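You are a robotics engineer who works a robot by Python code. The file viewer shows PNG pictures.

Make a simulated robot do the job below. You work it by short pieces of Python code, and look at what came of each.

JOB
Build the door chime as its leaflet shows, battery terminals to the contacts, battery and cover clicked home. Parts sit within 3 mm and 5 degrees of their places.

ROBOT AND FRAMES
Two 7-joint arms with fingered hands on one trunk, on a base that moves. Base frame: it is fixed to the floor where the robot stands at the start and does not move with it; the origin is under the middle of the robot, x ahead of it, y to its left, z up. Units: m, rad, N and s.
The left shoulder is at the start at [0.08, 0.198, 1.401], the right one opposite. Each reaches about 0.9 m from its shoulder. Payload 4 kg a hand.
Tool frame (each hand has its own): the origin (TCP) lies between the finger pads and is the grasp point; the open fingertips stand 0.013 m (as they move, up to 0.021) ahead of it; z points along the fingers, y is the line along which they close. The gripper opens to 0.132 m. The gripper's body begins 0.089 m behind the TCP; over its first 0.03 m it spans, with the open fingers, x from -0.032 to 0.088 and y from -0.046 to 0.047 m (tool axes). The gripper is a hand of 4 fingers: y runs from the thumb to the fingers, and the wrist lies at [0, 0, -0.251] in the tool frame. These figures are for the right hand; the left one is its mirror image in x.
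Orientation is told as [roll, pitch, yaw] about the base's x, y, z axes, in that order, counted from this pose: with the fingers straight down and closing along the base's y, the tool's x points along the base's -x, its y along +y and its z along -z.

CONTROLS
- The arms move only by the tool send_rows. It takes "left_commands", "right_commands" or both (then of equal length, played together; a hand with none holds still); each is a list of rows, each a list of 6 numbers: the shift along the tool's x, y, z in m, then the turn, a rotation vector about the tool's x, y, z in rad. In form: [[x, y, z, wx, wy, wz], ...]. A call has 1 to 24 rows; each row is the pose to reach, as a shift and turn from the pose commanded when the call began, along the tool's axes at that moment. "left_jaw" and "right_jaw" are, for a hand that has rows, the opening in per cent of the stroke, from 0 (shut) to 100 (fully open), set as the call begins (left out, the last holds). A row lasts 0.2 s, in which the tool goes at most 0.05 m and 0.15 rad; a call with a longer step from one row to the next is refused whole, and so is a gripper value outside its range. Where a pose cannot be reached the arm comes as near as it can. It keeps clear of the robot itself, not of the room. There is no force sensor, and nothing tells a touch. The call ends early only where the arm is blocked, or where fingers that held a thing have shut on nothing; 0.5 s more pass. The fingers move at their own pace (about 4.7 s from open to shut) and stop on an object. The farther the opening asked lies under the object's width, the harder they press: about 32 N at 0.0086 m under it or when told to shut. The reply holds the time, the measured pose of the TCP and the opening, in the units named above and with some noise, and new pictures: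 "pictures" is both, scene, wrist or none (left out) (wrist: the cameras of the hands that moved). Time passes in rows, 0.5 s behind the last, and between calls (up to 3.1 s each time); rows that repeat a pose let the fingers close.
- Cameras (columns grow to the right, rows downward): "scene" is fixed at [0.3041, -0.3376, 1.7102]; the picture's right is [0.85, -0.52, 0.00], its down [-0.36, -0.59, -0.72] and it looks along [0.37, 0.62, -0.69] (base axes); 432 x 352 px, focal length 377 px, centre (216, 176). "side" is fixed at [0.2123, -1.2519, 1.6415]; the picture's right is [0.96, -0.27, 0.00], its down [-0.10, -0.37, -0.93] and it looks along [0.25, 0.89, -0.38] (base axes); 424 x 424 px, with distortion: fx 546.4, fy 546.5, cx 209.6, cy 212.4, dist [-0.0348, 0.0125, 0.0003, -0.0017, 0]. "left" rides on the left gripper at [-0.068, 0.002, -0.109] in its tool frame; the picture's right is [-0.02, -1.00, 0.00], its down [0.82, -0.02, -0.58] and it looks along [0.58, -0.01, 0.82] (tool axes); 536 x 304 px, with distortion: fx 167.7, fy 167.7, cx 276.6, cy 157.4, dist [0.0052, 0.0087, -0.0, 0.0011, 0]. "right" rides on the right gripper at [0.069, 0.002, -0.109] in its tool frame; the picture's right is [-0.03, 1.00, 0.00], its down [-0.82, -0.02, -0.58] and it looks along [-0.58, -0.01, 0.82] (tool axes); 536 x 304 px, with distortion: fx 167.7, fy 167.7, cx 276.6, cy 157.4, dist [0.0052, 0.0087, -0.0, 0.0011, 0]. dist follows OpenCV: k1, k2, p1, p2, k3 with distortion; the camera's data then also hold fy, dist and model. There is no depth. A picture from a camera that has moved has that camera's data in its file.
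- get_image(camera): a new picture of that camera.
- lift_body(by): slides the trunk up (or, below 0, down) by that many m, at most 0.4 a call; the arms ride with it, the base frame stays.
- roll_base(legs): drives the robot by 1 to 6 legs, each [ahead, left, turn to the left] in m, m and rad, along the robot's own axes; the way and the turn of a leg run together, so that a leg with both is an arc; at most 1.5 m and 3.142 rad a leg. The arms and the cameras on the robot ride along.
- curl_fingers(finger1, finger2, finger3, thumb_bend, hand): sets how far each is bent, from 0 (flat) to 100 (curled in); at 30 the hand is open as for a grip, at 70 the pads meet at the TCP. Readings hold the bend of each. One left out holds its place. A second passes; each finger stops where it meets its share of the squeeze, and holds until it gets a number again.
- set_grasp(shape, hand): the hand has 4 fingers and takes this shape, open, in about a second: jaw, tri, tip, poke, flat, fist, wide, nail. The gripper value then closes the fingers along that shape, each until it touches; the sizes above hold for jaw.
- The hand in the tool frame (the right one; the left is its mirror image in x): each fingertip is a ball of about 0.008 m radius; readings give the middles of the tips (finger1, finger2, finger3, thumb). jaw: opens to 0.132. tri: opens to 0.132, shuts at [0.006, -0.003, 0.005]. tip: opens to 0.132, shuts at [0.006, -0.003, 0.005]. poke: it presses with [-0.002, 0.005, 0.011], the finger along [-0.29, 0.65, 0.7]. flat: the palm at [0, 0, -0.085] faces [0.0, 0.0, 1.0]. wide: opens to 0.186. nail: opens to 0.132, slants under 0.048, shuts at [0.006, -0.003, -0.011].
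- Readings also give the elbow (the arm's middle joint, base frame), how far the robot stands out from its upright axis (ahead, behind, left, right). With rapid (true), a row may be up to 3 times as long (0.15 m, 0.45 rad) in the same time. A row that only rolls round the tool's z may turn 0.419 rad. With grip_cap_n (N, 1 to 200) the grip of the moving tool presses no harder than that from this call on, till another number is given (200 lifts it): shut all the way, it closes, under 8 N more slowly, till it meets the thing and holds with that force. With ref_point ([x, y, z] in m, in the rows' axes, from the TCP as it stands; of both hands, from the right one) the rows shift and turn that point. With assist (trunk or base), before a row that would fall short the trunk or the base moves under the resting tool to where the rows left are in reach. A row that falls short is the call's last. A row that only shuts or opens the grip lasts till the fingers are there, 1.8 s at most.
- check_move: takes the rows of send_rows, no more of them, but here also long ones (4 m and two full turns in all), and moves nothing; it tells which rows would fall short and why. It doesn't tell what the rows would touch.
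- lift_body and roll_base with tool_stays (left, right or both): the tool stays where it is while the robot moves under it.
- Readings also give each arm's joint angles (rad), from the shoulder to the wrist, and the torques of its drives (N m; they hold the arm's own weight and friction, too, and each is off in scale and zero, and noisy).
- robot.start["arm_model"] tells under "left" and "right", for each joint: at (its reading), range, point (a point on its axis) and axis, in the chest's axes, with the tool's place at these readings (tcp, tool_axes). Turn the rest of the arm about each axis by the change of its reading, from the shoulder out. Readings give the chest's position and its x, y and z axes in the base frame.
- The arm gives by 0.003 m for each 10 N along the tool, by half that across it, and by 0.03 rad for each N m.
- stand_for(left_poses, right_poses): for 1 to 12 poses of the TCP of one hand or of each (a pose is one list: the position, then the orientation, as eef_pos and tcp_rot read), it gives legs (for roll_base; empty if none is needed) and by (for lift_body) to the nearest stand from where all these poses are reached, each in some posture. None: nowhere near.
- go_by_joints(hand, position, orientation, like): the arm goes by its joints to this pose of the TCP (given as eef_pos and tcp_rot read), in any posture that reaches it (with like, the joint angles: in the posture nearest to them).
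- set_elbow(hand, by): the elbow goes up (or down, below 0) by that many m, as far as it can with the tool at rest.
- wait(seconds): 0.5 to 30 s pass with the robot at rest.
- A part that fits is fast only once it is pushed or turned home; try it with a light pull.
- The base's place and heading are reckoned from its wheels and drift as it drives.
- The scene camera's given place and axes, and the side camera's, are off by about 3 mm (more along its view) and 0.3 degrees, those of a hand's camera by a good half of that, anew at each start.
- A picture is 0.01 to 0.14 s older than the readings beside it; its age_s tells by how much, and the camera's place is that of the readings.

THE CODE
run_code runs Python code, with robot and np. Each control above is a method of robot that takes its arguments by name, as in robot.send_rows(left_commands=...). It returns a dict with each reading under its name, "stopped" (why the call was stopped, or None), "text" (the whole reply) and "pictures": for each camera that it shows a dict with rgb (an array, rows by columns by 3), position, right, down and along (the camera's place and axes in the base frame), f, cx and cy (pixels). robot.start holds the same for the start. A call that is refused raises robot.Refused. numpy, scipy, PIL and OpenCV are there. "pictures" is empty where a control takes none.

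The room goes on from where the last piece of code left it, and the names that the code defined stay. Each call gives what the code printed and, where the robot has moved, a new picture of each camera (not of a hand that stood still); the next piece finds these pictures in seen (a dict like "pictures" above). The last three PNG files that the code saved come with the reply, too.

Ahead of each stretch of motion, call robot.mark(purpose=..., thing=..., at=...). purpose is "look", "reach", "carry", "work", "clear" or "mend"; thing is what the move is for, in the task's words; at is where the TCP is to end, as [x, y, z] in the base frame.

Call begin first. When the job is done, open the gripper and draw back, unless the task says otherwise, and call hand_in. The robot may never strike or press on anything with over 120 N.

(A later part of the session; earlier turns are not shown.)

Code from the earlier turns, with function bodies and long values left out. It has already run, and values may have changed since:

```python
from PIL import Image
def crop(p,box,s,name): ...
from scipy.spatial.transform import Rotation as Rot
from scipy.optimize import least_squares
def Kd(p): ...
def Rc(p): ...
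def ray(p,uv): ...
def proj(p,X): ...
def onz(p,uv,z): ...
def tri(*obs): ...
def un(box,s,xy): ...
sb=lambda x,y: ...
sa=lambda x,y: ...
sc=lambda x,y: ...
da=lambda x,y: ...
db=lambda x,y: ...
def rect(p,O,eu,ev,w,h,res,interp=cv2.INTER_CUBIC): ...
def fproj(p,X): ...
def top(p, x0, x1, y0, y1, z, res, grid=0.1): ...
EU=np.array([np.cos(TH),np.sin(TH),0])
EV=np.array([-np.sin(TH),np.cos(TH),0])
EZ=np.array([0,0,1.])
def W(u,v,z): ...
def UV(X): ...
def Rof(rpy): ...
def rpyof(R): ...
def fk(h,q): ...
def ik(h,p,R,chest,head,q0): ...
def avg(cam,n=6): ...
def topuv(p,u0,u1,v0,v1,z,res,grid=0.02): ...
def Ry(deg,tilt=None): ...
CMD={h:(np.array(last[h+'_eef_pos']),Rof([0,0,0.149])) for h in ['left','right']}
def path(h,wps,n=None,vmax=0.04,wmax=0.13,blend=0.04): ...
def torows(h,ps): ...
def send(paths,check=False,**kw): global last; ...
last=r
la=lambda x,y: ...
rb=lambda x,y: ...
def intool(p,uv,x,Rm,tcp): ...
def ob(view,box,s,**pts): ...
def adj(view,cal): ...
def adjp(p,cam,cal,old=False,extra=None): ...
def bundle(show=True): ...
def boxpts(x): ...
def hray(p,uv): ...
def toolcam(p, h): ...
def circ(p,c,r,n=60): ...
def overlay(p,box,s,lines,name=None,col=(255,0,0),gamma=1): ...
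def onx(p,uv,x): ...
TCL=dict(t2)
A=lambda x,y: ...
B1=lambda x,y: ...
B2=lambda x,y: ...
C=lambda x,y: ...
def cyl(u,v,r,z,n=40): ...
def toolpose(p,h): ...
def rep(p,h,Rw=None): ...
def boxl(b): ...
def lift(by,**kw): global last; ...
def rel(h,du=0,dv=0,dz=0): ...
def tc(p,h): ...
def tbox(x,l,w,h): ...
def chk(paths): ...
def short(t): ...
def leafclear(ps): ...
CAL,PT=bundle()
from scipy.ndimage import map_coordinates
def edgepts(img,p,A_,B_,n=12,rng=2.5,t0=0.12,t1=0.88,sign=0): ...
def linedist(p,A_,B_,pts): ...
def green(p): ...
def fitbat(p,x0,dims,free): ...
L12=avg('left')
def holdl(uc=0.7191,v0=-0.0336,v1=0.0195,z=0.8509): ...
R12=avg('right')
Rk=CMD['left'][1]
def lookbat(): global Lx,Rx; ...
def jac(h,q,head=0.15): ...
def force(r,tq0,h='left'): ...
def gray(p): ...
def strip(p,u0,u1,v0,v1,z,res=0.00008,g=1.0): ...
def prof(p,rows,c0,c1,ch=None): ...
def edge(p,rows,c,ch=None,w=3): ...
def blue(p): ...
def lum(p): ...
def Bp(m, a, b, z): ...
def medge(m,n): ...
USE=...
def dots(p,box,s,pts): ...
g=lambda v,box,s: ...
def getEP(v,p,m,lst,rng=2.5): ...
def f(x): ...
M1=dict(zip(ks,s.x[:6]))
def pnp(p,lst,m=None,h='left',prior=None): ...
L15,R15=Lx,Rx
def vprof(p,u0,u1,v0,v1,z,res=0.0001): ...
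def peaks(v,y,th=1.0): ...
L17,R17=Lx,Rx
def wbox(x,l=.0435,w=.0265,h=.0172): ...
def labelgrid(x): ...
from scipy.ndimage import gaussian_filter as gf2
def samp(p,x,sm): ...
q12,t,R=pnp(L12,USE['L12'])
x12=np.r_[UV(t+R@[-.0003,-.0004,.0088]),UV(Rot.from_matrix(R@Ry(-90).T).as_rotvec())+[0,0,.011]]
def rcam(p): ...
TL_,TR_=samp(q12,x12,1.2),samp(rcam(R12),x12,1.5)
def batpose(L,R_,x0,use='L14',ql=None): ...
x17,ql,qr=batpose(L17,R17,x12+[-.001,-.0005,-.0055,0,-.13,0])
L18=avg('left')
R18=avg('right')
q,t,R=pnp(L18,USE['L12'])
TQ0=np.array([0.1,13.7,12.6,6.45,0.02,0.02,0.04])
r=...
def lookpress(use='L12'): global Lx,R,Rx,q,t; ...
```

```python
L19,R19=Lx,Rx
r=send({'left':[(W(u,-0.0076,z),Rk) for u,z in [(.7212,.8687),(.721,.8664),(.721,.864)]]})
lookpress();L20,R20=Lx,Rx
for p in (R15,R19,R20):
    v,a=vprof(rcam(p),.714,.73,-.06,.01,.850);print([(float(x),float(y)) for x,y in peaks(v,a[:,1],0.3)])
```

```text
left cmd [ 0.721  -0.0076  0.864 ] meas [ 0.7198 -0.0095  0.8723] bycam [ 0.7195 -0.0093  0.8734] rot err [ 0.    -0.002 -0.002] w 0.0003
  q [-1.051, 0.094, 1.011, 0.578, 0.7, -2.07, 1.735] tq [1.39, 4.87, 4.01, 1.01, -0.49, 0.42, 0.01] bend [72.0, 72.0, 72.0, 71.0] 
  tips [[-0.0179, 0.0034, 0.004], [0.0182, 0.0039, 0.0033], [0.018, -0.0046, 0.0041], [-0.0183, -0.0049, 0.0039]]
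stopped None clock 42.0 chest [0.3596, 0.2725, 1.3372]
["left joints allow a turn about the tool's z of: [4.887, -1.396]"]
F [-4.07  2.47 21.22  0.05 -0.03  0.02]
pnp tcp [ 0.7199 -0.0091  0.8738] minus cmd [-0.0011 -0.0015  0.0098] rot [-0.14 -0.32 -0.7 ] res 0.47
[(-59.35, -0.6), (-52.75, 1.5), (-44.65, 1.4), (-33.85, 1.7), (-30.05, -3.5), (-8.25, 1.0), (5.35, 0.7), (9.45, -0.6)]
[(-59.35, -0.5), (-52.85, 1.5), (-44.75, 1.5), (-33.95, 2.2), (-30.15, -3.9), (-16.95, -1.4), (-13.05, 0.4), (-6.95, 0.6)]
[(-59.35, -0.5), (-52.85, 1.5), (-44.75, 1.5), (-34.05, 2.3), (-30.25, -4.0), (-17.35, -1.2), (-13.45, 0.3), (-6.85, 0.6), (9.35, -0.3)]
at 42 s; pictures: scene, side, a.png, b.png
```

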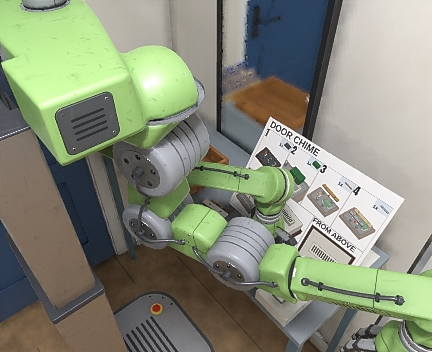

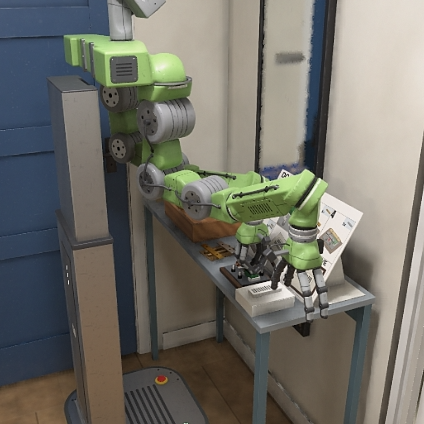

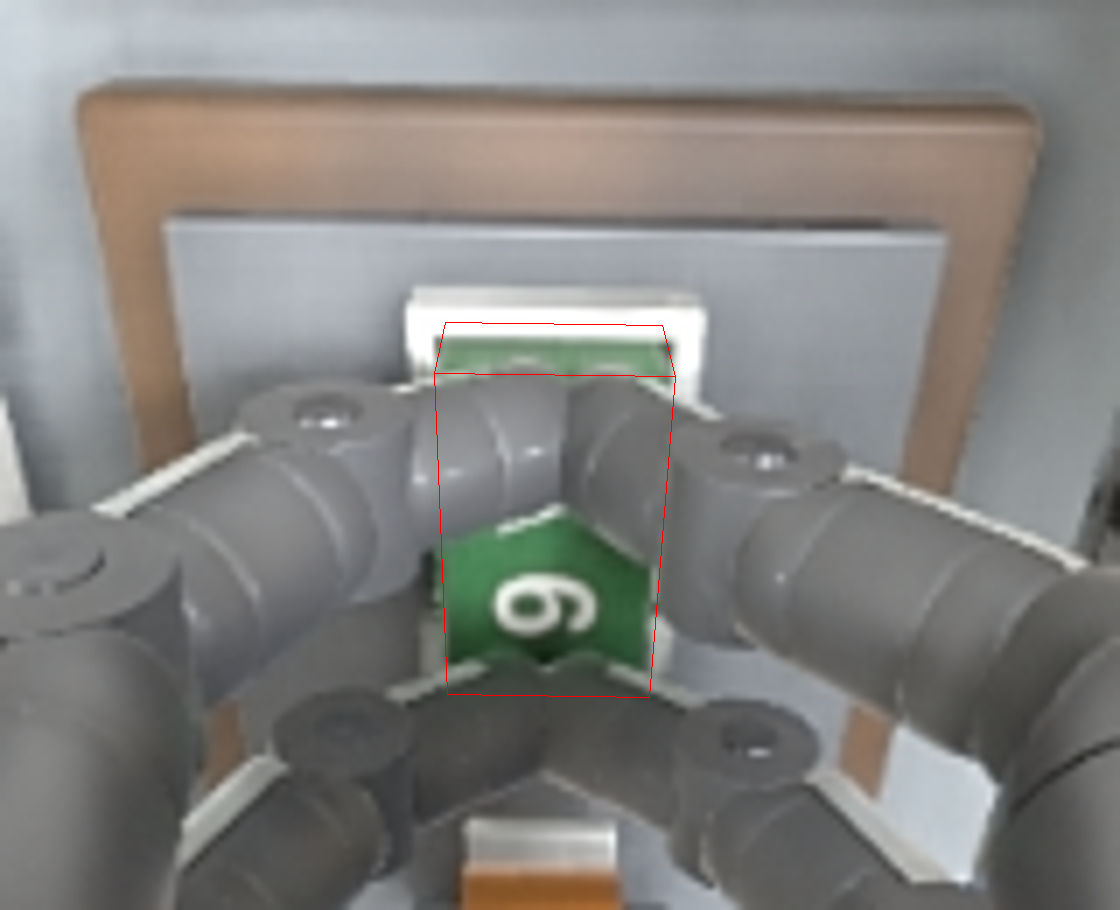

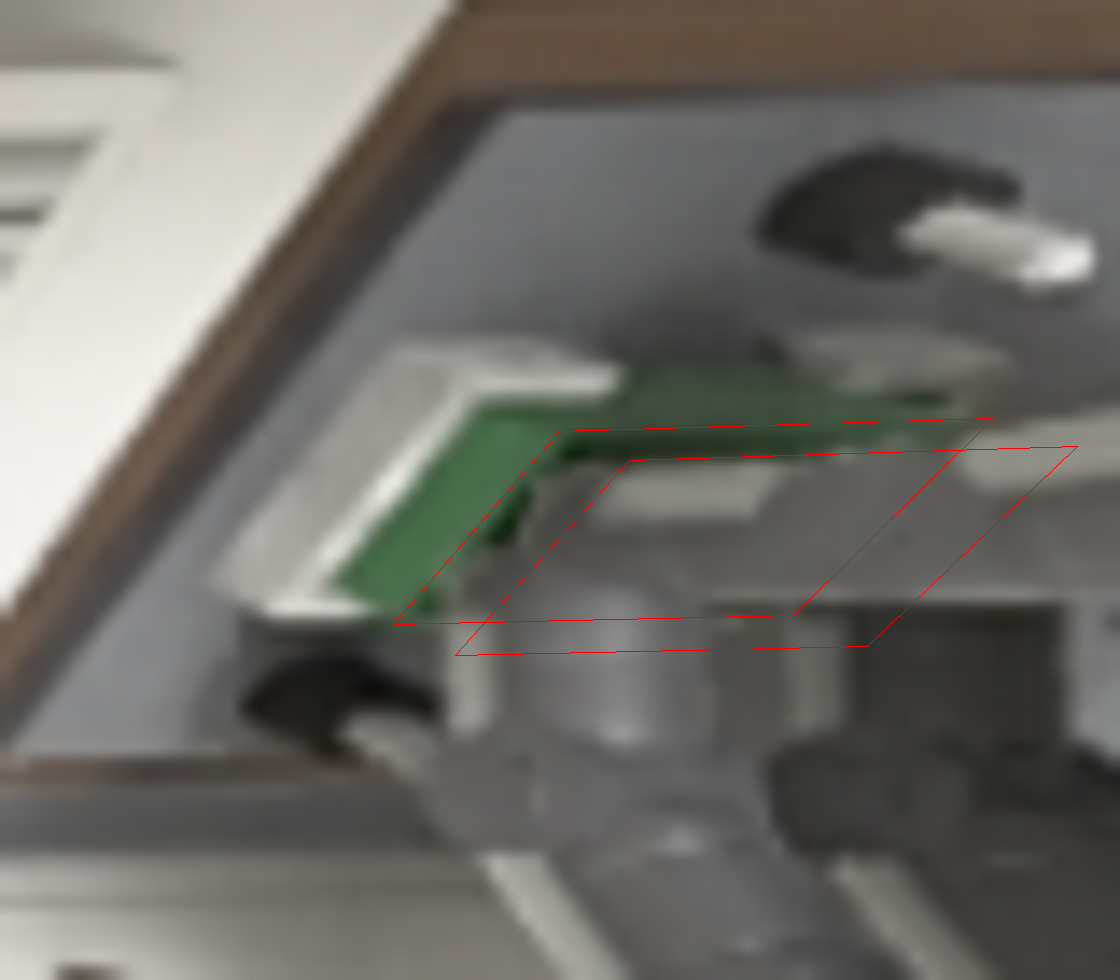

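```python
robot.mark(purpose='clear',thing='battery',at=list(W(0.716,0.012,0.905)))
r=send({'left':[(W(u,v,z),Rk) for u,v,z in [(.721,-.0078,.871),(.7208,-.0078,.881),(.7195,0,.896),(.716,0.014,.906)]]},left_jaw=100)
L21=avg('left');R21=avg('right')
ql,t,R=pnp(L21,[('pF',.02,.3),('pN',.02,.3),('pR',.03,.97),('pL',.05,.25),('pL',.75,.95)])
x21,ql,qr=batpose(L21,R21,np.array([.7194,-.009,.851,0,0,0]),ql=ql)
overlay(ql,(205,30,355,200),6,[],'a.png',gamma=0.9)
overlay(qr,(456,105,536,175),14,[],'b.png',gamma=0.7)
```

```text
left cmd [0.716 0.014 0.906] meas [0.7152 0.0124 0.9025] bycam [0.7139 0.0123 0.9023] rot err [0.004 0.003 0.001] w 0.1309
  q [-1.038, -0.04, 1.19, 0.611, 0.777, -2.199, 1.799] tq [-0.14, 12.95, 12.36, 6.26, 0.05, -0.07, 0.04] bend [30.0, 30.0, 30.0, 31.0] 
  tips [[-0.0187, 0.0739, 0.0048], [0.0174, 0.0746, 0.0048], [0.0174, -0.0738, 0.0047], [-0.0175, -0.074, 0.0049]]
stopped None clock 43.3 chest [0.3621, 0.2722, 1.3372]
["left joints allow a turn about the tool's z of: [5.236, -1.222]"]
pnp tcp [0.7151 0.013  0.903 ] minus cmd [-0.0009 -0.001  -0.003 ] rot [ 0.03 -0.05 -0.53] res 0.59
centre [ 0.7202 -0.009   0.8504] rot [-0.1 -1.9 -0.3] rms 0.65 {'FOb': [0.7338, 0.0126, 0.8422], 'FIb': [0.7073, 0.0128, 0.8413], 'NOb': [0.7336, -0.0309, 0.8422], 'NIb': [0.7071, -0.0307, 0.8414]}
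at 43 s; pictures: scene, left, side, a.png, b.png
```

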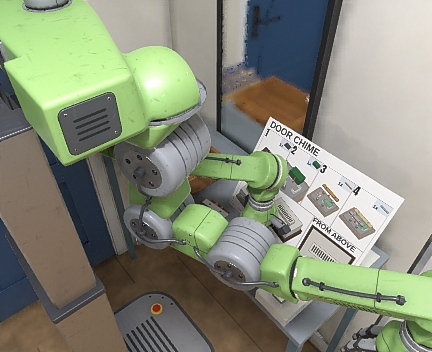

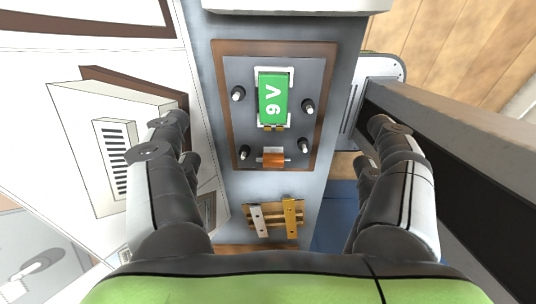

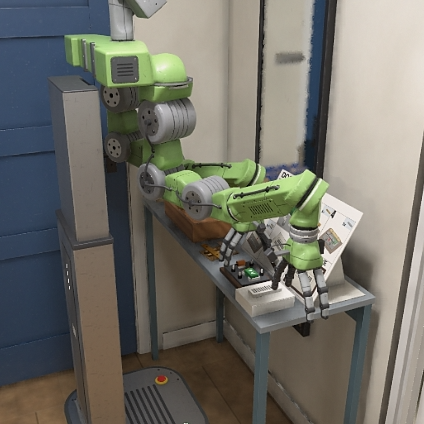

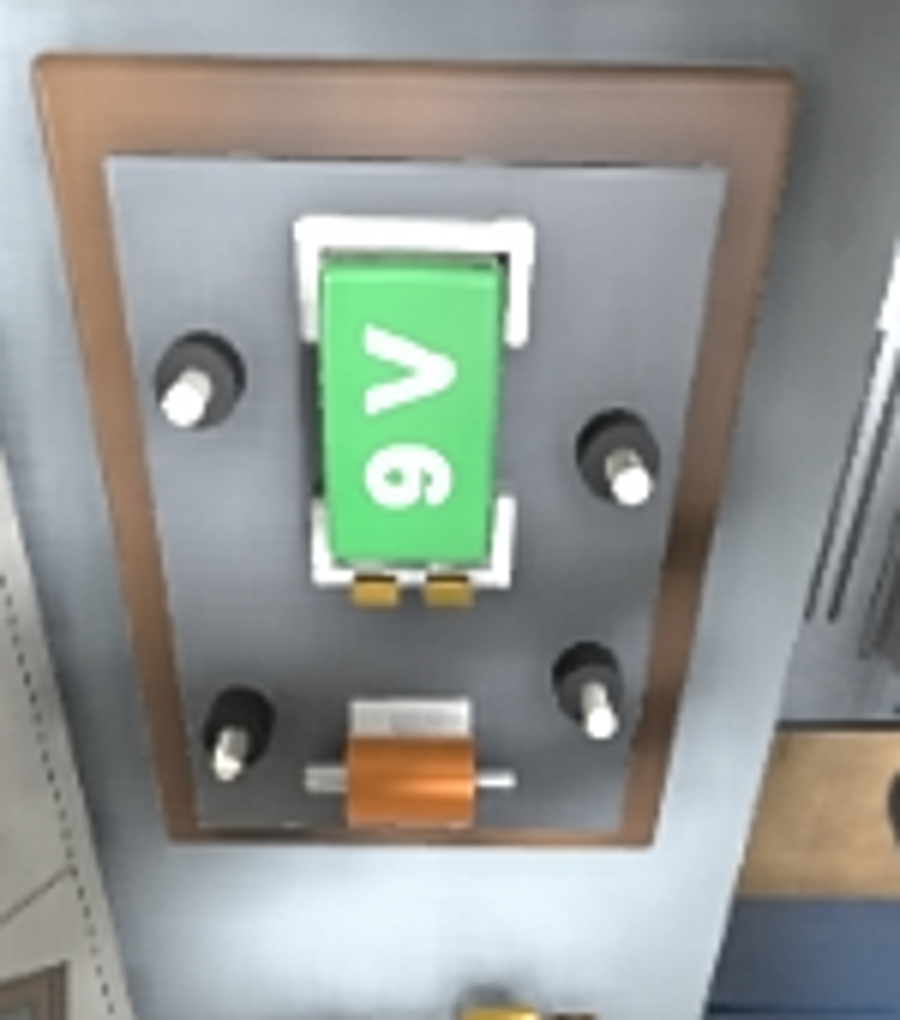

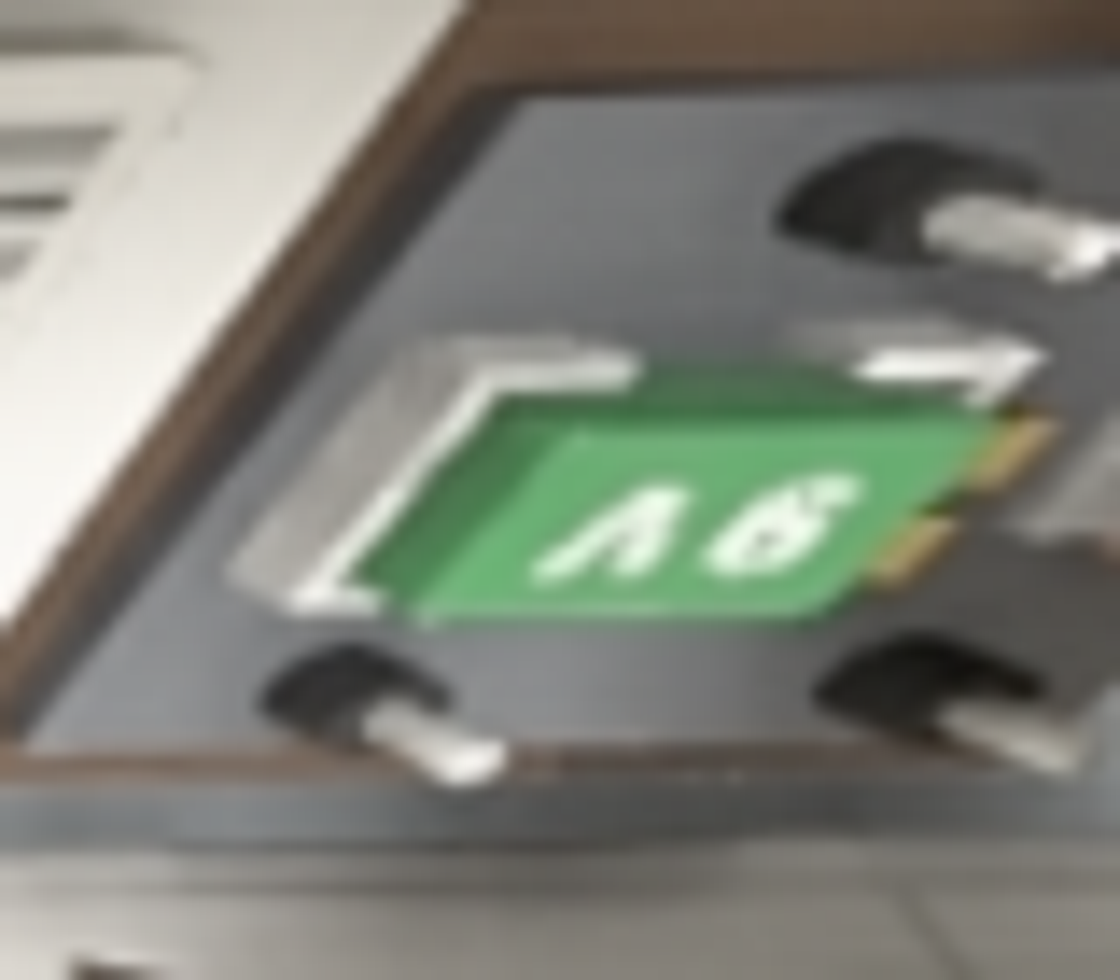

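```python
robot.mark(purpose='work',thing='battery',at=list(W(0.72,-0.0087,0.8665)))
r=send({'left':path('left',[(W(.7208,-.0073,.884),None),(W(.7208,-.0073,.8665),None)],vmax=.014,blend=.01)},left_jaw=28,grip_cap_n=15)
print('F',force(r,TQ0));p=avg('left',3);pnp(p,USE['L14'])
r=send({'left':[CMD['left']]},left_jaw=0)
print('F',force(r,TQ0));L22=avg('left');R22=avg('right');x22,ql,qr=batpose(L22,R22,x21)
overlay(ql,(200,75,370,195),7,[],'a.png')
```

```text
left cmd [ 0.7208 -0.0073  0.8665] meas [ 0.7191 -0.0088  0.8648] bycam [ 0.7189 -0.0088  0.8665] rot err [0.005 0.005 0.001] w 0.0435
  q [-1.052, 0.087, 1.014, 0.562, 0.689, -2.051, 1.726] tq [-0.34, 13.07, 12.91, 6.41, -0.06, 0.05, 0.05] bend [58.0, 58.0, 58.0, 55.0] 
  tips [[-0.0179, 0.0281, 0.0064], [0.0178, 0.0281, 0.0044], [0.0184, -0.0281, 0.0047], [-0.0174, -0.0324, 0.005]]
stopped None clock 45.0 chest [0.3621, 0.272, 1.3372]
["left joints allow a turn about the tool's z of: [4.887, -1.396]"]
F [ 0.06  0.23  0.35 -0.02  0.1  -0.01]
pnp tcp [ 0.7195 -0.0081  0.866 ] minus cmd [-0.0013 -0.0008 -0.0005] rot [ 0.35 -0.11 -0.51] res 0.37
left cmd [ 0.7208 -0.0073  0.8665] meas [ 0.7195 -0.0086  0.8645] bycam [ 0.7193 -0.0089  0.8659] rot err [0.006 0.004 0.002] w 0.0221
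  q [-1.051, 0.087, 1.014, 0.562, 0.689, -2.049, 1.728] tq [-0.81, 13.52, 12.68, 6.34, 0.34, 0.03, -0.03] bend [64.0, 64.0, 64.0, 63.0] 
  tips [[-0.0179, 0.0179, 0.0045], [0.0183, 0.0186, 0.0055], [0.0172, -0.019, 0.0057], [-0.0177, -0.0192, 0.0046]]
stopped None clock 46.5 chest [0.3626, 0.272, 1.3372]
["left joints allow a turn about the tool's z of: [4.887, -1.396]"]
F [ 1.65  0.01 -0.48 -0.02  0.03  0.06]
pnp tcp [ 0.7199 -0.008   0.8659] minus cmd [-0.0009 -0.0007 -0.0006] rot [ 0.33  0.06 -0.31] res 0.38
centre [ 0.7196 -0.0086  0.8503] rot [-0.2 -0.6  0.3] rms 0.61 {'FOb': [0.7328, 0.0132, 0.8418], 'FIb': [0.7063, 0.0131, 0.8415], 'NOb': [0.7331, -0.0303, 0.8419], 'NIb': [0.7066, -0.0304, 0.8417]}
at 47 s; pictures: scene, left, side, a.png
```

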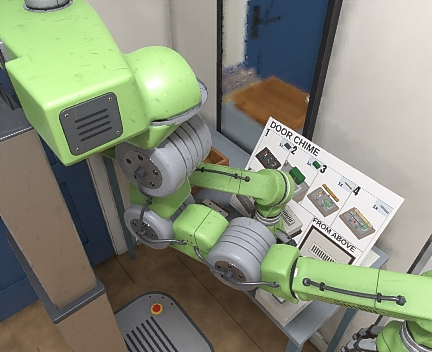

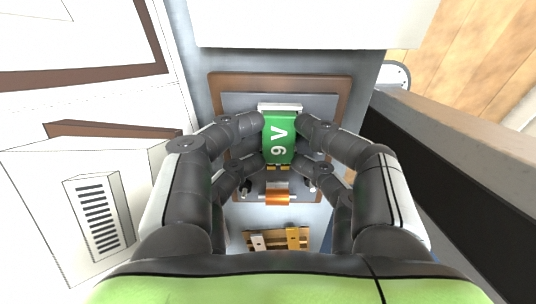

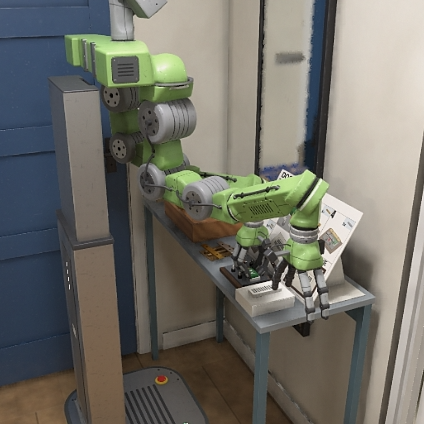

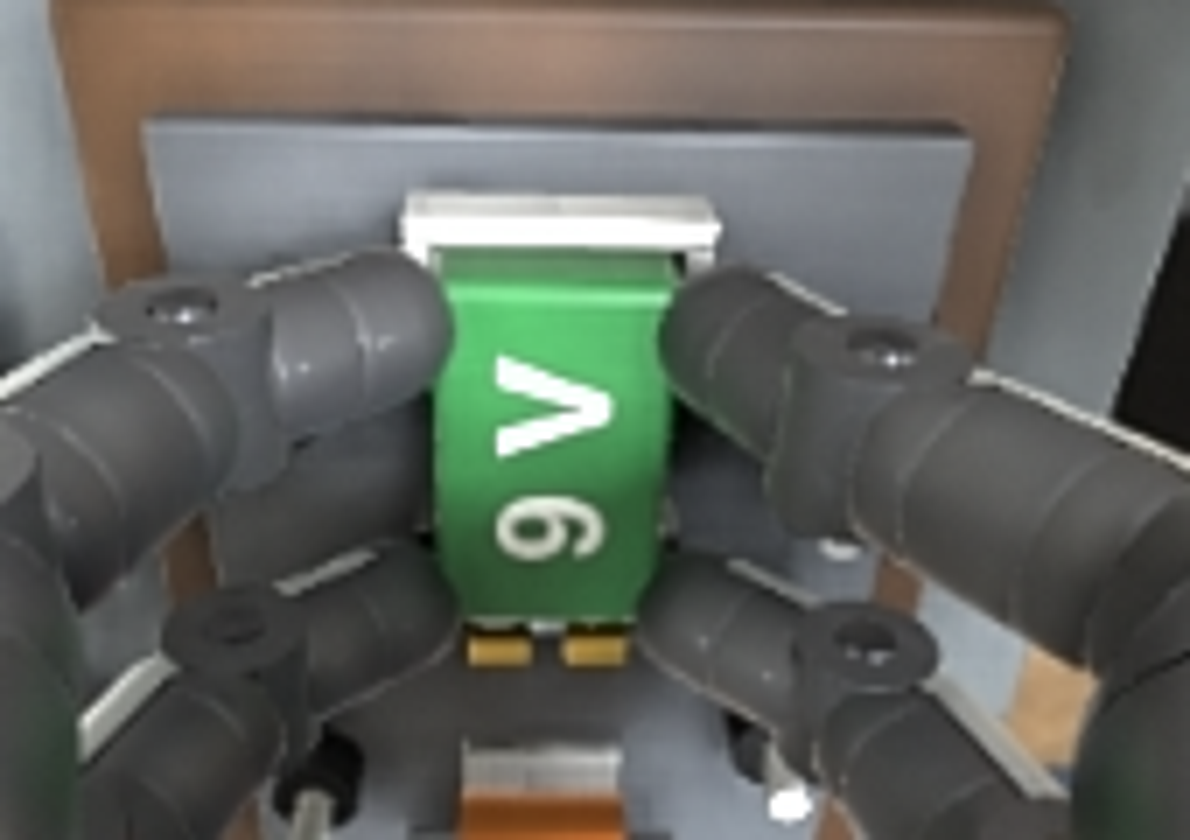

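```python
r=send({'left':[(rel('left',0.0002,0,0.0012),Rk),(rel('left',0.0002,0,0.0025),Rk)]})
print('F',force(r,TQ0));L23=avg('left');R23=avg('right');x23,ql,qr=batpose(L23,R23,x22)
overlay(ql,(200,75,370,195),7,[],'a.png');overlay(qr,(456,105,536,175),14,[],'b.png',gamma=0.7)
```

```text
left cmd [ 0.721  -0.0073  0.869 ] meas [ 0.7198 -0.0082  0.8672] bycam [ 0.7195 -0.0092  0.8675] rot err [ 0.004  0.005 -0.   ] w 0.0215
  q [-1.051, 0.086, 1.019, 0.562, 0.691, -2.054, 1.73] tq [0.13, 16.15, 14.73, 8.1, 0.08, 0.12, -0.01] bend [64.0, 64.0, 64.0, 63.0] 
  tips [[-0.0179, 0.0179, 0.0045], [0.0183, 0.0186, 0.0055], [0.0172, -0.019, 0.0057], [-0.0177, -0.0192, 0.0046]]
stopped None clock 47.4 chest [0.3624, 0.2718, 1.3371]
["left joints allow a turn about the tool's z of: [4.887, -1.396]"]
F [-0.21  0.53 -4.51  0.02 -0.02  0.04]
pnp tcp [ 0.7201 -0.0082  0.8666] minus cmd [-0.0009 -0.0009 -0.0024] rot [ 0.76 -0.03 -0.21] res 0.47
centre [ 0.7196 -0.0083  0.85  ] rot [-0.3 -0.1  0.3] rms 0.6 {'FOb': [0.7327, 0.0135, 0.8413], 'FIb': [0.7062, 0.0134, 0.8413], 'NOb': [0.7329, -0.03, 0.8416], 'NIb': [0.7064, -0.0301, 0.8416]}
at 47 s; pictures: scene, side, a.png, b.png
```

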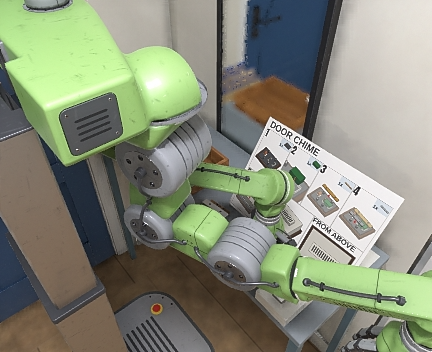

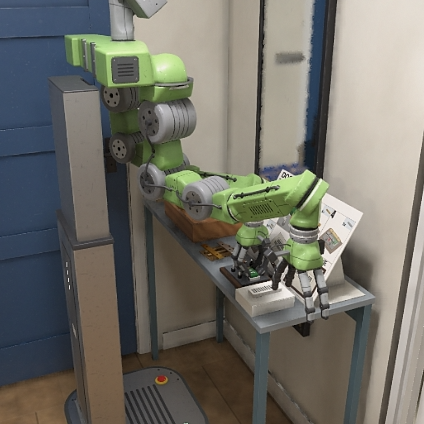

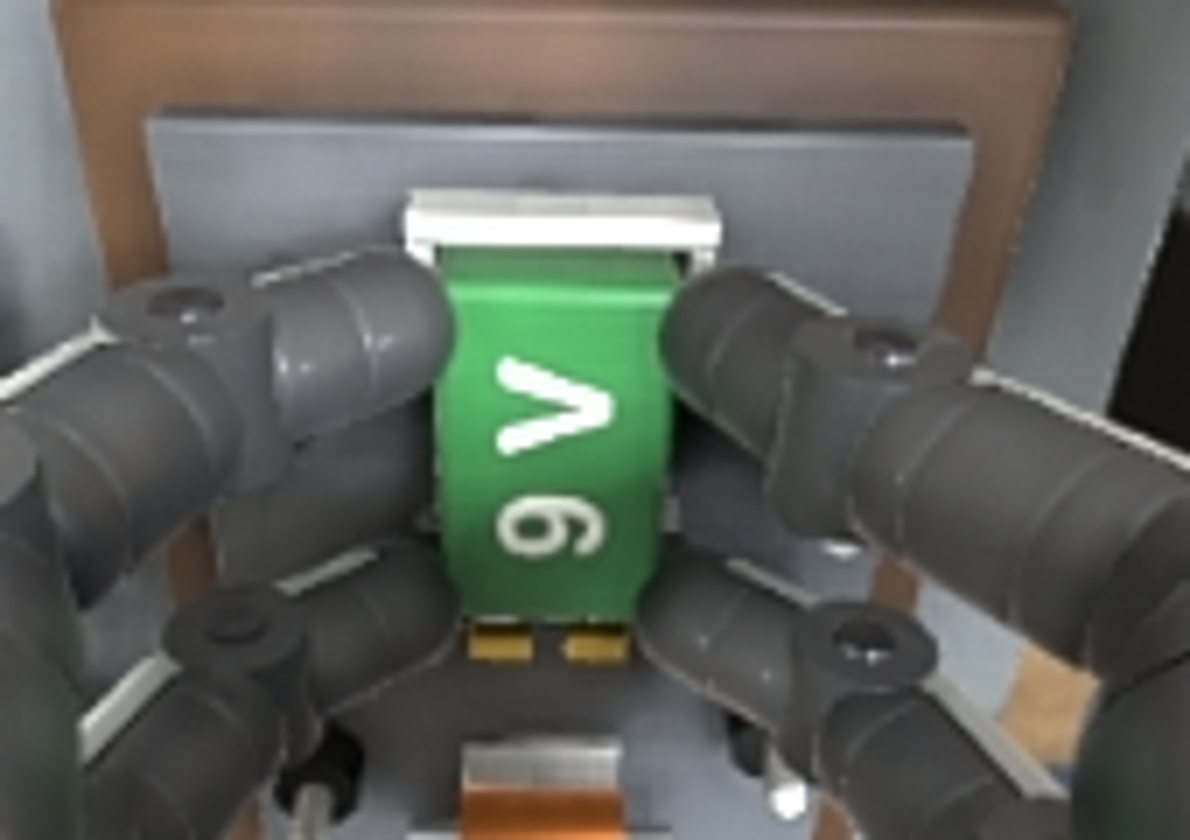

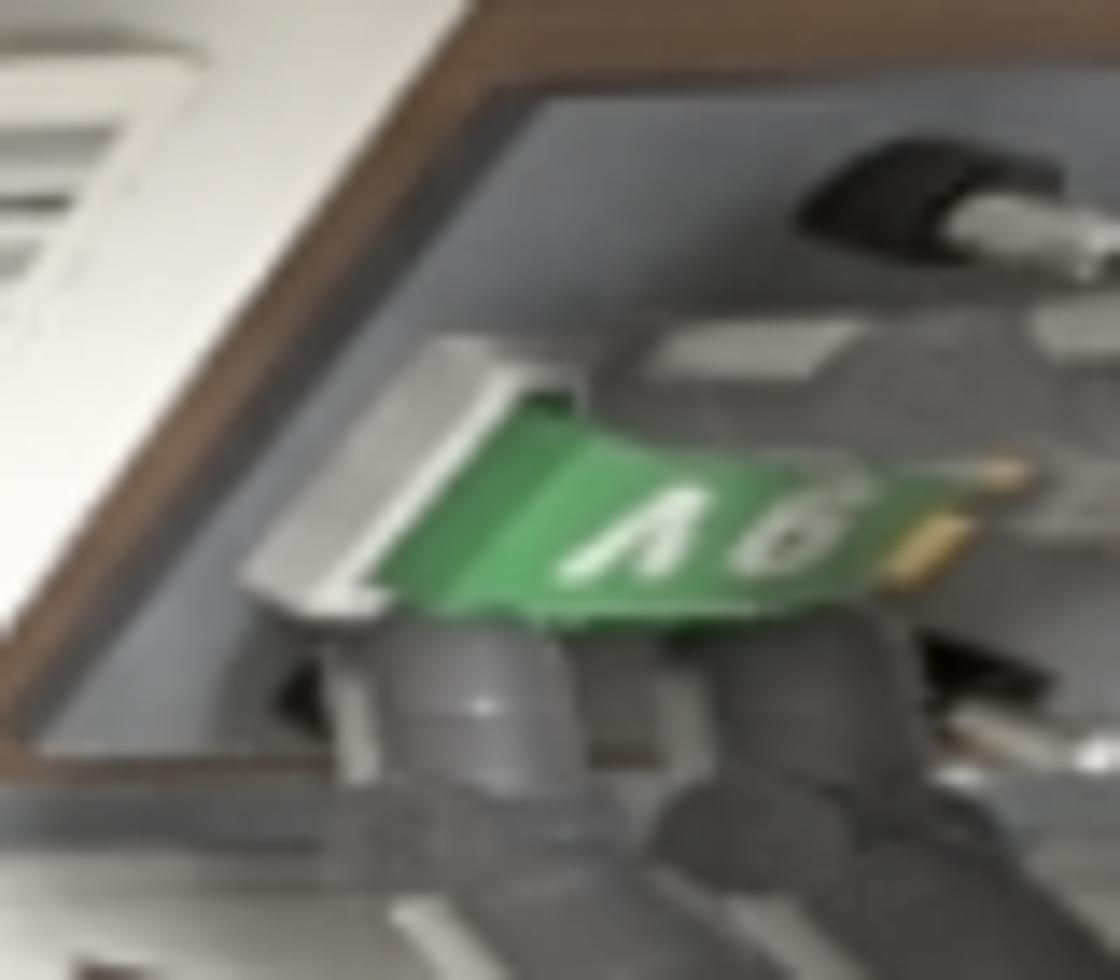

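```python
r=send({'left':[(rel('left',0,0,-0.0025),Rk)]})
robot.mark(purpose='clear',thing='battery',at=list(W(0.72,-0.0087,0.885)))
r=send({'left':[CMD['left'],(rel('left',0,0,0.006),Rk),(rel('left',0,0.002,0.018),Rk)]},left_jaw=29)
def barpose(h1,h2):
    a,b=UV(PT[h1]),UV(PT[h2]);c=(a+b)/2;d=a-b;return c,np.degrees(np.arctan2(-d[0],d[1])),np.linalg.norm(d)
cB,aB,lB=barpose('bh1','bh2');cS,aS,lS=barpose('sh1','sh2');print(cB,aB,lB,cS,aS,lS)
RB=Ry(-180+aB);pB=W(*cB)-RB@[.018,0,0]
pl=path('left',[(W(.71,.05,.91),Ry(-110)),(pB+[0,0,.07],Ry(-170)),(pB+[0,0,.045],RB)],vmax=.035,blend=.03)
c=chk({'left':pl});print(len(pl),c)
if c.startswith('every'):
    robot.mark(purpose='reach',thing='brass bar',at=list(pB+[0,0,.003]))
    r=send({'left':pl},left_jaw=100)
    L24=avg('left');t,R=rep(L24,'left')
    BARL=[[PT[k] for k in ['brA','brB','brC','brD','brA']],[PT[k] for k in ['stA','stB','stC','stD','stA']]]+[[PT[k]] for k in ['bh1','bh2','sh1','sh2']]
    overlay(adjp(L24,'left',CAL),(180,90,380,210),7,BARL,'a.png')
```

```text
left cmd [ 0.721  -0.0073  0.8665] meas [ 0.7199 -0.008   0.8658] bycam [ 0.7192 -0.0097  0.8658] rot err [ 0.002  0.004 -0.   ] w 0.0214
  q [-1.051, 0.089, 1.014, 0.56, 0.689, -2.049, 1.726] tq [0.2, 15.49, 13.83, 7.29, -0.12, 0.07, 0.03] bend [64.0, 64.0, 63.0, 63.0] 
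  tips [[-0.0179, 0.0179, 0.0045], [0.0183, 0.0186, 0.0055], [0.0172, -0.019, 0.0057], [-0.0177, -0.0192, 0.0046]]
stopped None clock 47.8 chest [0.3622, 0.2719, 1.3372]
["left joints allow a turn about the tool's z of: [4.887, -1.396]"]
left cmd [ 0.721  -0.0053  0.8845] meas [ 0.719  -0.0054  0.8839] bycam [ 0.7201 -0.0065  0.8843] rot err [ 0.003  0.002 -0.   ] w 0.036
  q [-1.049, 0.063, 1.079, 0.56, 0.721, -2.107, 1.754] tq [0.29, 14.04, 12.33, 6.03, 0.06, -0.05, 0.08] bend [58.0, 58.0, 59.0, 59.0] 
  tips [[-0.0174, 0.0274, 0.0062], [0.0175, 0.027, 0.0058], [0.0176, -0.0278, 0.0051], [-0.0183, -0.0269, 0.005]]
stopped None clock 49.6 chest [0.3619, 0.2722, 1.3372]
["left joints allow a turn about the tool's z of: [5.061, -1.396]"]
[0.6885 0.2091 0.8345] 7.094633515901982 0.06621478883620484 [0.7442 0.2163 0.8345] 7.284597503608002 0.04428268628593075
14 every row is in reach
left cmd [0.6707 0.2069 0.8795] meas [0.6684 0.2075 0.8791] bycam [0.6692 0.2061 0.8791] rot err [-0.001  0.001  0.003] w 0.1321
  q [-0.827, -0.757, 1.159, 1.487, 0.922, -2.412, 0.298] tq [0.42, 3.7, 9.86, 6.52, -0.03, -0.01, 0.03] bend [30.0, 30.0, 30.0, 30.0] 
  tips [[-0.0178, 0.0737, 0.0045], [0.0188, 0.0744, 0.0048], [0.0177, -0.0748, 0.0052], [-0.0178, -0.0743, 0.0051]]
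stopped None clock 53.1 chest [0.3615, 0.2719, 1.3335]
["left joints allow a turn about the tool's z of: [3.665, -2.793]"]
true tcp [0.6689 0.206  0.879 ] minus cmd [-0.0018 -0.0009 -0.0005] rot(uvz) deg [-0.19  0.07  0.09]
at 53 s; pictures: scene, left, side, a.png
```

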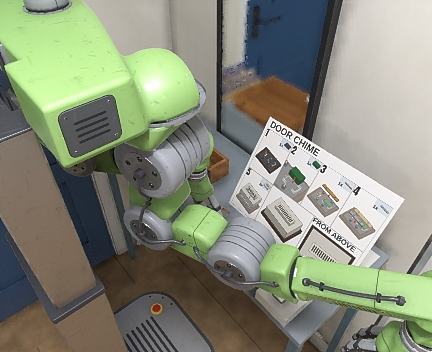

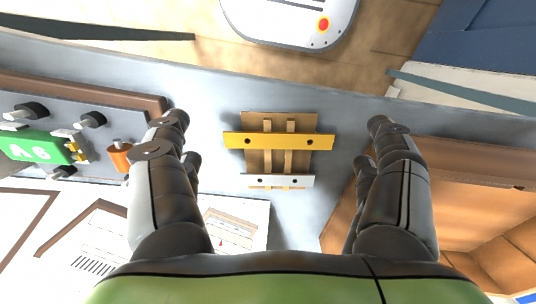

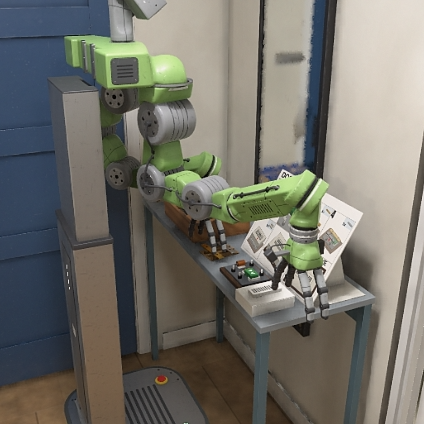

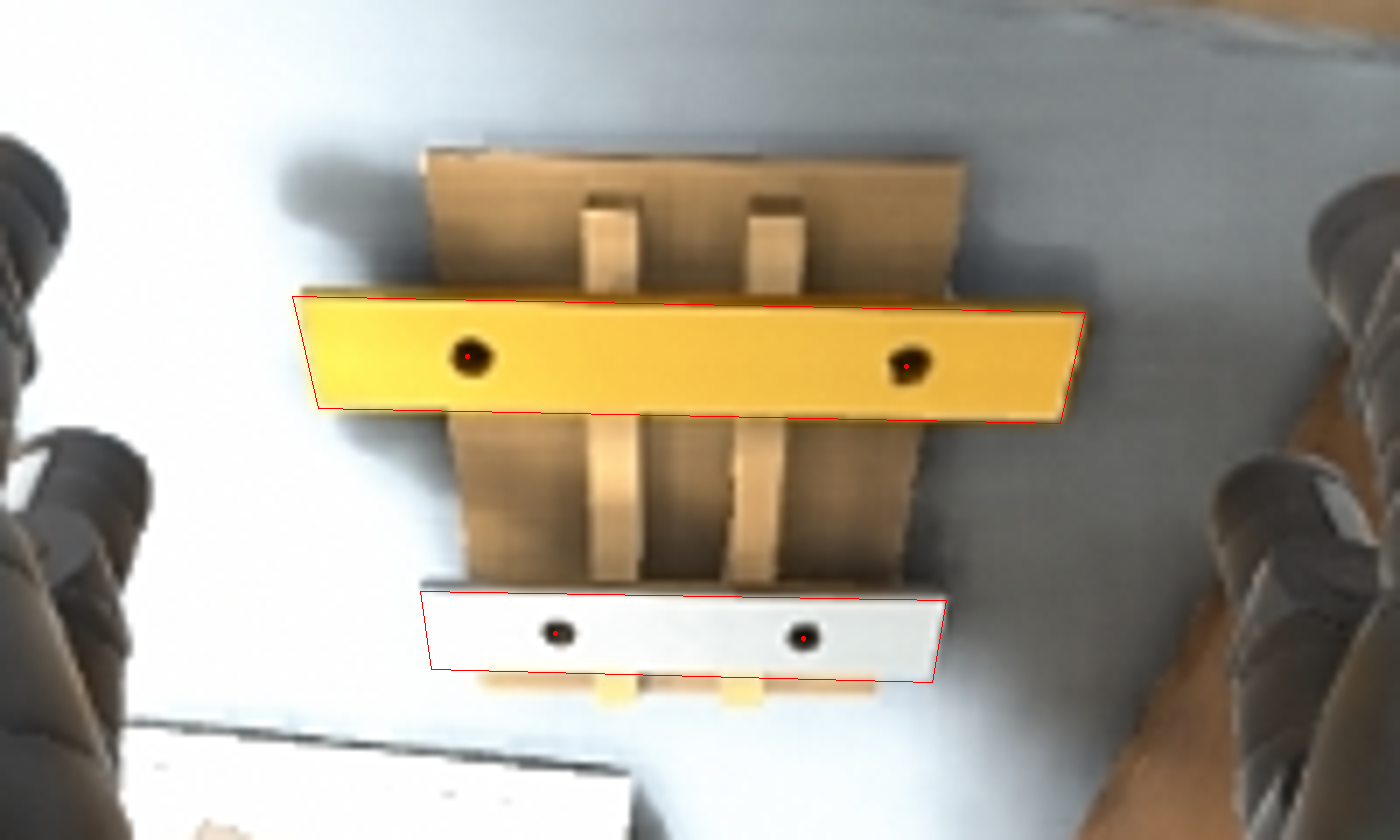

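```python
r=send({'left':path('left',[(pB+W(0.0014,0.0010,0.0033),RB)],vmax=.016)})
L25=avg('left');t,R=rep(L25,'left')
def holes(p,cam,guess,rad=6):
    img=lum(p);out=[]
    for uv in fproj(cam,np.array(guess)):
        for it in range(3):
            x0,y0=int(round(uv[0])),int(round(uv[1]));Y,X=np.mgrid[y0-rad:y0+rad+1,x0-rad:x0+rad+1];a=img[Y,X]
            rr=np.hypot(X-uv[0],(Y-uv[1])*1.15);bg=np.median(a[(rr>4.6)&(rr<6)]);lo=a[rr<4].min()
            w=np.clip((bg-a)/(bg-lo)*1.6-0.3,0,1)*(rr<5);uv=np.array([(w*X).sum(),(w*Y).sum()])/w.sum()
        out.append(uv)
    return np.array(out)
def barintool(p,L,z0=0.003,x0=.018):
    uv=holes(p,TCL,[[x0,L/2,z0],[x0,-L/2,z0]])
    z=least_squares(lambda z:np.linalg.norm(onz(TCL,uv[0],z[0])-onz(TCL,uv[1],z[0]))-L,[z0],x_scale=.001,xtol=1e-12,ftol=1e-14,gtol=1e-14).x[0]
    H=np.array([onz(TCL,u,z) for u in uv]);print('holes px',uv.round(2).tolist(),'tool',H.round(4).tolist());return H,uv
H,uv=barintool(L25,lB);print([UV(t+R@h) for h in H])
overlay(tc(L25,'left'),(170,100,390,210),6,[[h] for h in H]+[circ(TCL,x,.008) for x in r['left_fingertips']],'a.png')
```

```text
left cmd [0.6721 0.2079 0.8378] meas [0.6713 0.2071 0.8375] bycam [0.6704 0.207  0.8385] rot err [-0.001  0.001  0.003] w 0.1321
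  q [-0.817, -0.695, 1.014, 1.478, 0.812, -2.253, 0.178] tq [-0.12, 2.84, 9.21, 6.89, -0.08, 0.08, 0.07] bend [30.0, 30.0, 30.0, 30.0] 
  tips [[-0.0178, 0.0737, 0.0045], [0.0188, 0.0744, 0.0048], [0.0177, -0.0748, 0.0052], [-0.0178, -0.0743, 0.0051]]
stopped None clock 54.4 chest [0.3617, 0.2719, 1.3335]
["left joints allow a turn about the tool's z of: [3.316, -2.967]"]
true tcp [0.67   0.2072 0.8384] minus cmd [-0.002  -0.0007  0.0006] rot(uvz) deg [-0.12  0.03  0.27]
holes px [[237.82, 162.28], [316.29, 163.67]] tool [[0.0173, 0.0331, 0.0026], [0.0172, -0.0331, 0.0026]]
[array([0.6914, 0.1766, 0.8359]), array([0.6828, 0.2422, 0.8358])]
at 54 s; pictures: scene, left, side, a.png
```

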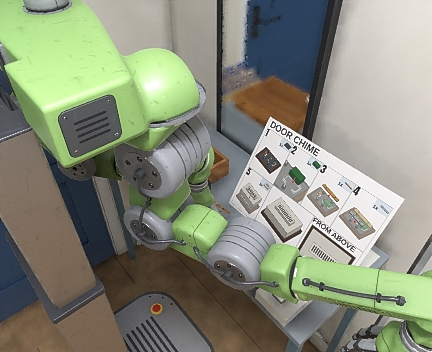

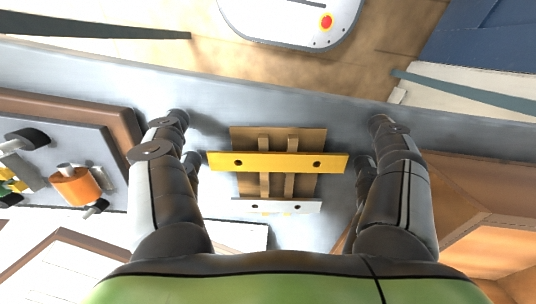

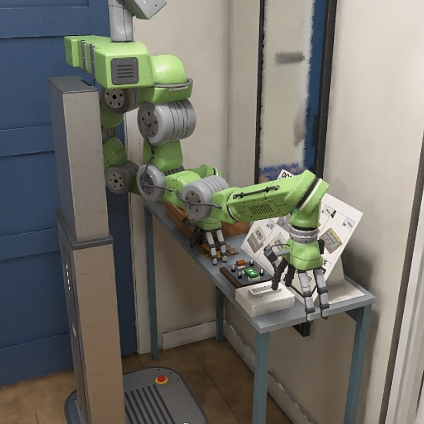

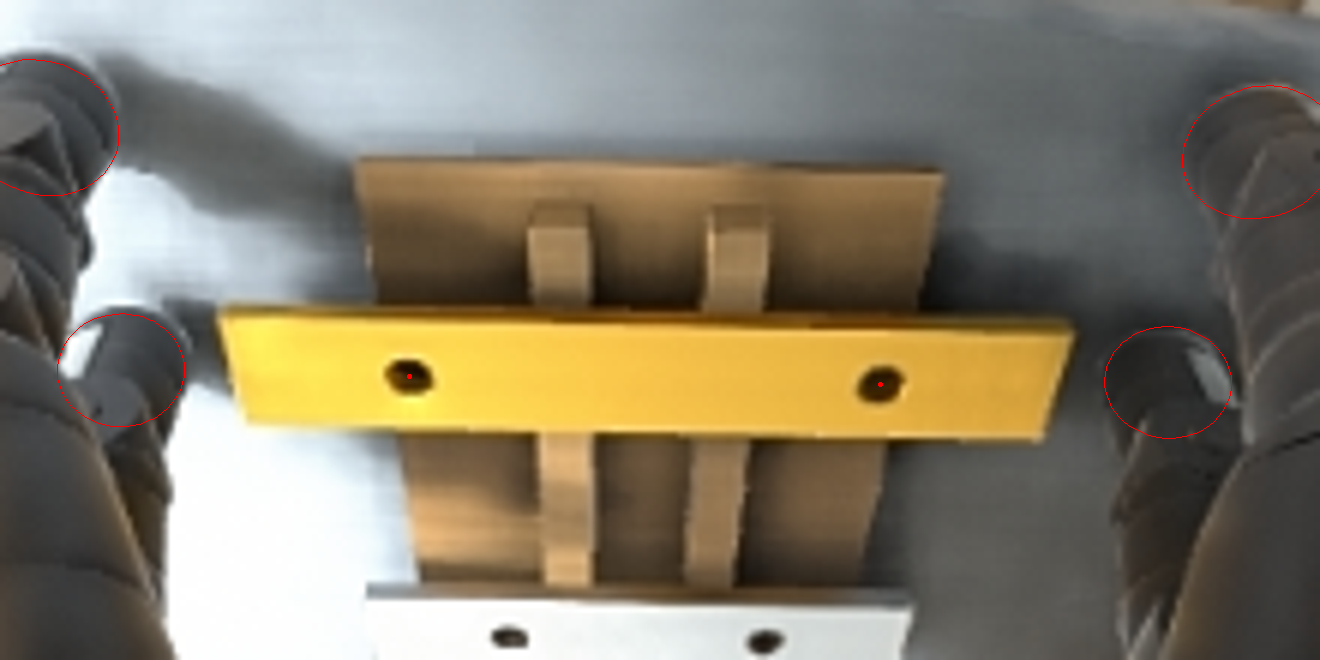

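```python
r=send({'left':[CMD['left']]},left_jaw=81,grip_cap_n=15)
L26=avg('left');H,uv=barintool(L26,lB)
a=overlay(tc(L26,'left'),(160,100,400,200),6,[[h] for h in H])
robot.mark(purpose='carry',thing='brass bar',at=list(W(.7355,.0205,.856)))
r=send({'left':[(rel('left',0,0,0.004),RB),(rel('left',0,0,0.011),RB)]})
L27=avg('left');H,uv=barintool(L27,lB)
b=overlay(tc(L27,'left'),(160,100,400,200),6,[[h] for h in H])
Image.fromarray(np.vstack([np.array(a),np.array(b)])).save('a.png')
```

```text
left cmd [0.6721 0.2079 0.8378] meas [0.671  0.2074 0.8373] bycam [0.6702 0.2073 0.8383] rot err [-0.001  0.001  0.003] w 0.1014
  q [-0.815, -0.696, 1.012, 1.48, 0.812, -2.251, 0.178] tq [-0.4, 3.84, 9.91, 6.28, -0.05, -0.07, 0.08] bend [36.0, 36.0, 36.0, 43.0] 
  tips [[-0.0179, 0.065, 0.004], [0.0178, 0.0632, 0.0036], [0.0176, -0.0638, 0.0043], [-0.0181, -0.0597, 0.0056]]
stopped None clock 55.9 chest [0.3617, 0.272, 1.3335]
["left joints allow a turn about the tool's z of: [3.316, -2.967]"]
holes px [[237.3, 164.32], [317.32, 165.91]] tool [[0.017, 0.0329, -0.0006], [0.017, -0.0333, -0.0006]]
left cmd [0.6721 0.2079 0.8488] meas [0.6705 0.2065 0.8487] bycam [0.6703 0.2076 0.8486] rot err [-0.001  0.001  0.002] w 0.1082
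  q [-0.822, -0.712, 1.051, 1.482, 0.836, -2.29, 0.208] tq [0.54, 4.02, 9.58, 6.09, -0.01, 0.03, -0.02] bend [37.0, 36.0, 36.0, 37.0] 
  tips [[-0.0178, 0.0622, 0.0049], [0.0178, 0.0632, 0.0036], [0.0176, -0.0638, 0.0043], [-0.0176, -0.0613, 0.006]]
stopped None clock 57.0 chest [0.3616, 0.2719, 1.3335]
["left joints allow a turn about the tool's z of: [3.491, -2.967]"]
holes px [[237.09, 163.82], [317.01, 165.43]] tool [[0.0167, 0.0331, -0.0003], [0.0168, -0.0331, -0.0003]]
at 57 s; pictures: scene, left, side, a.png
```

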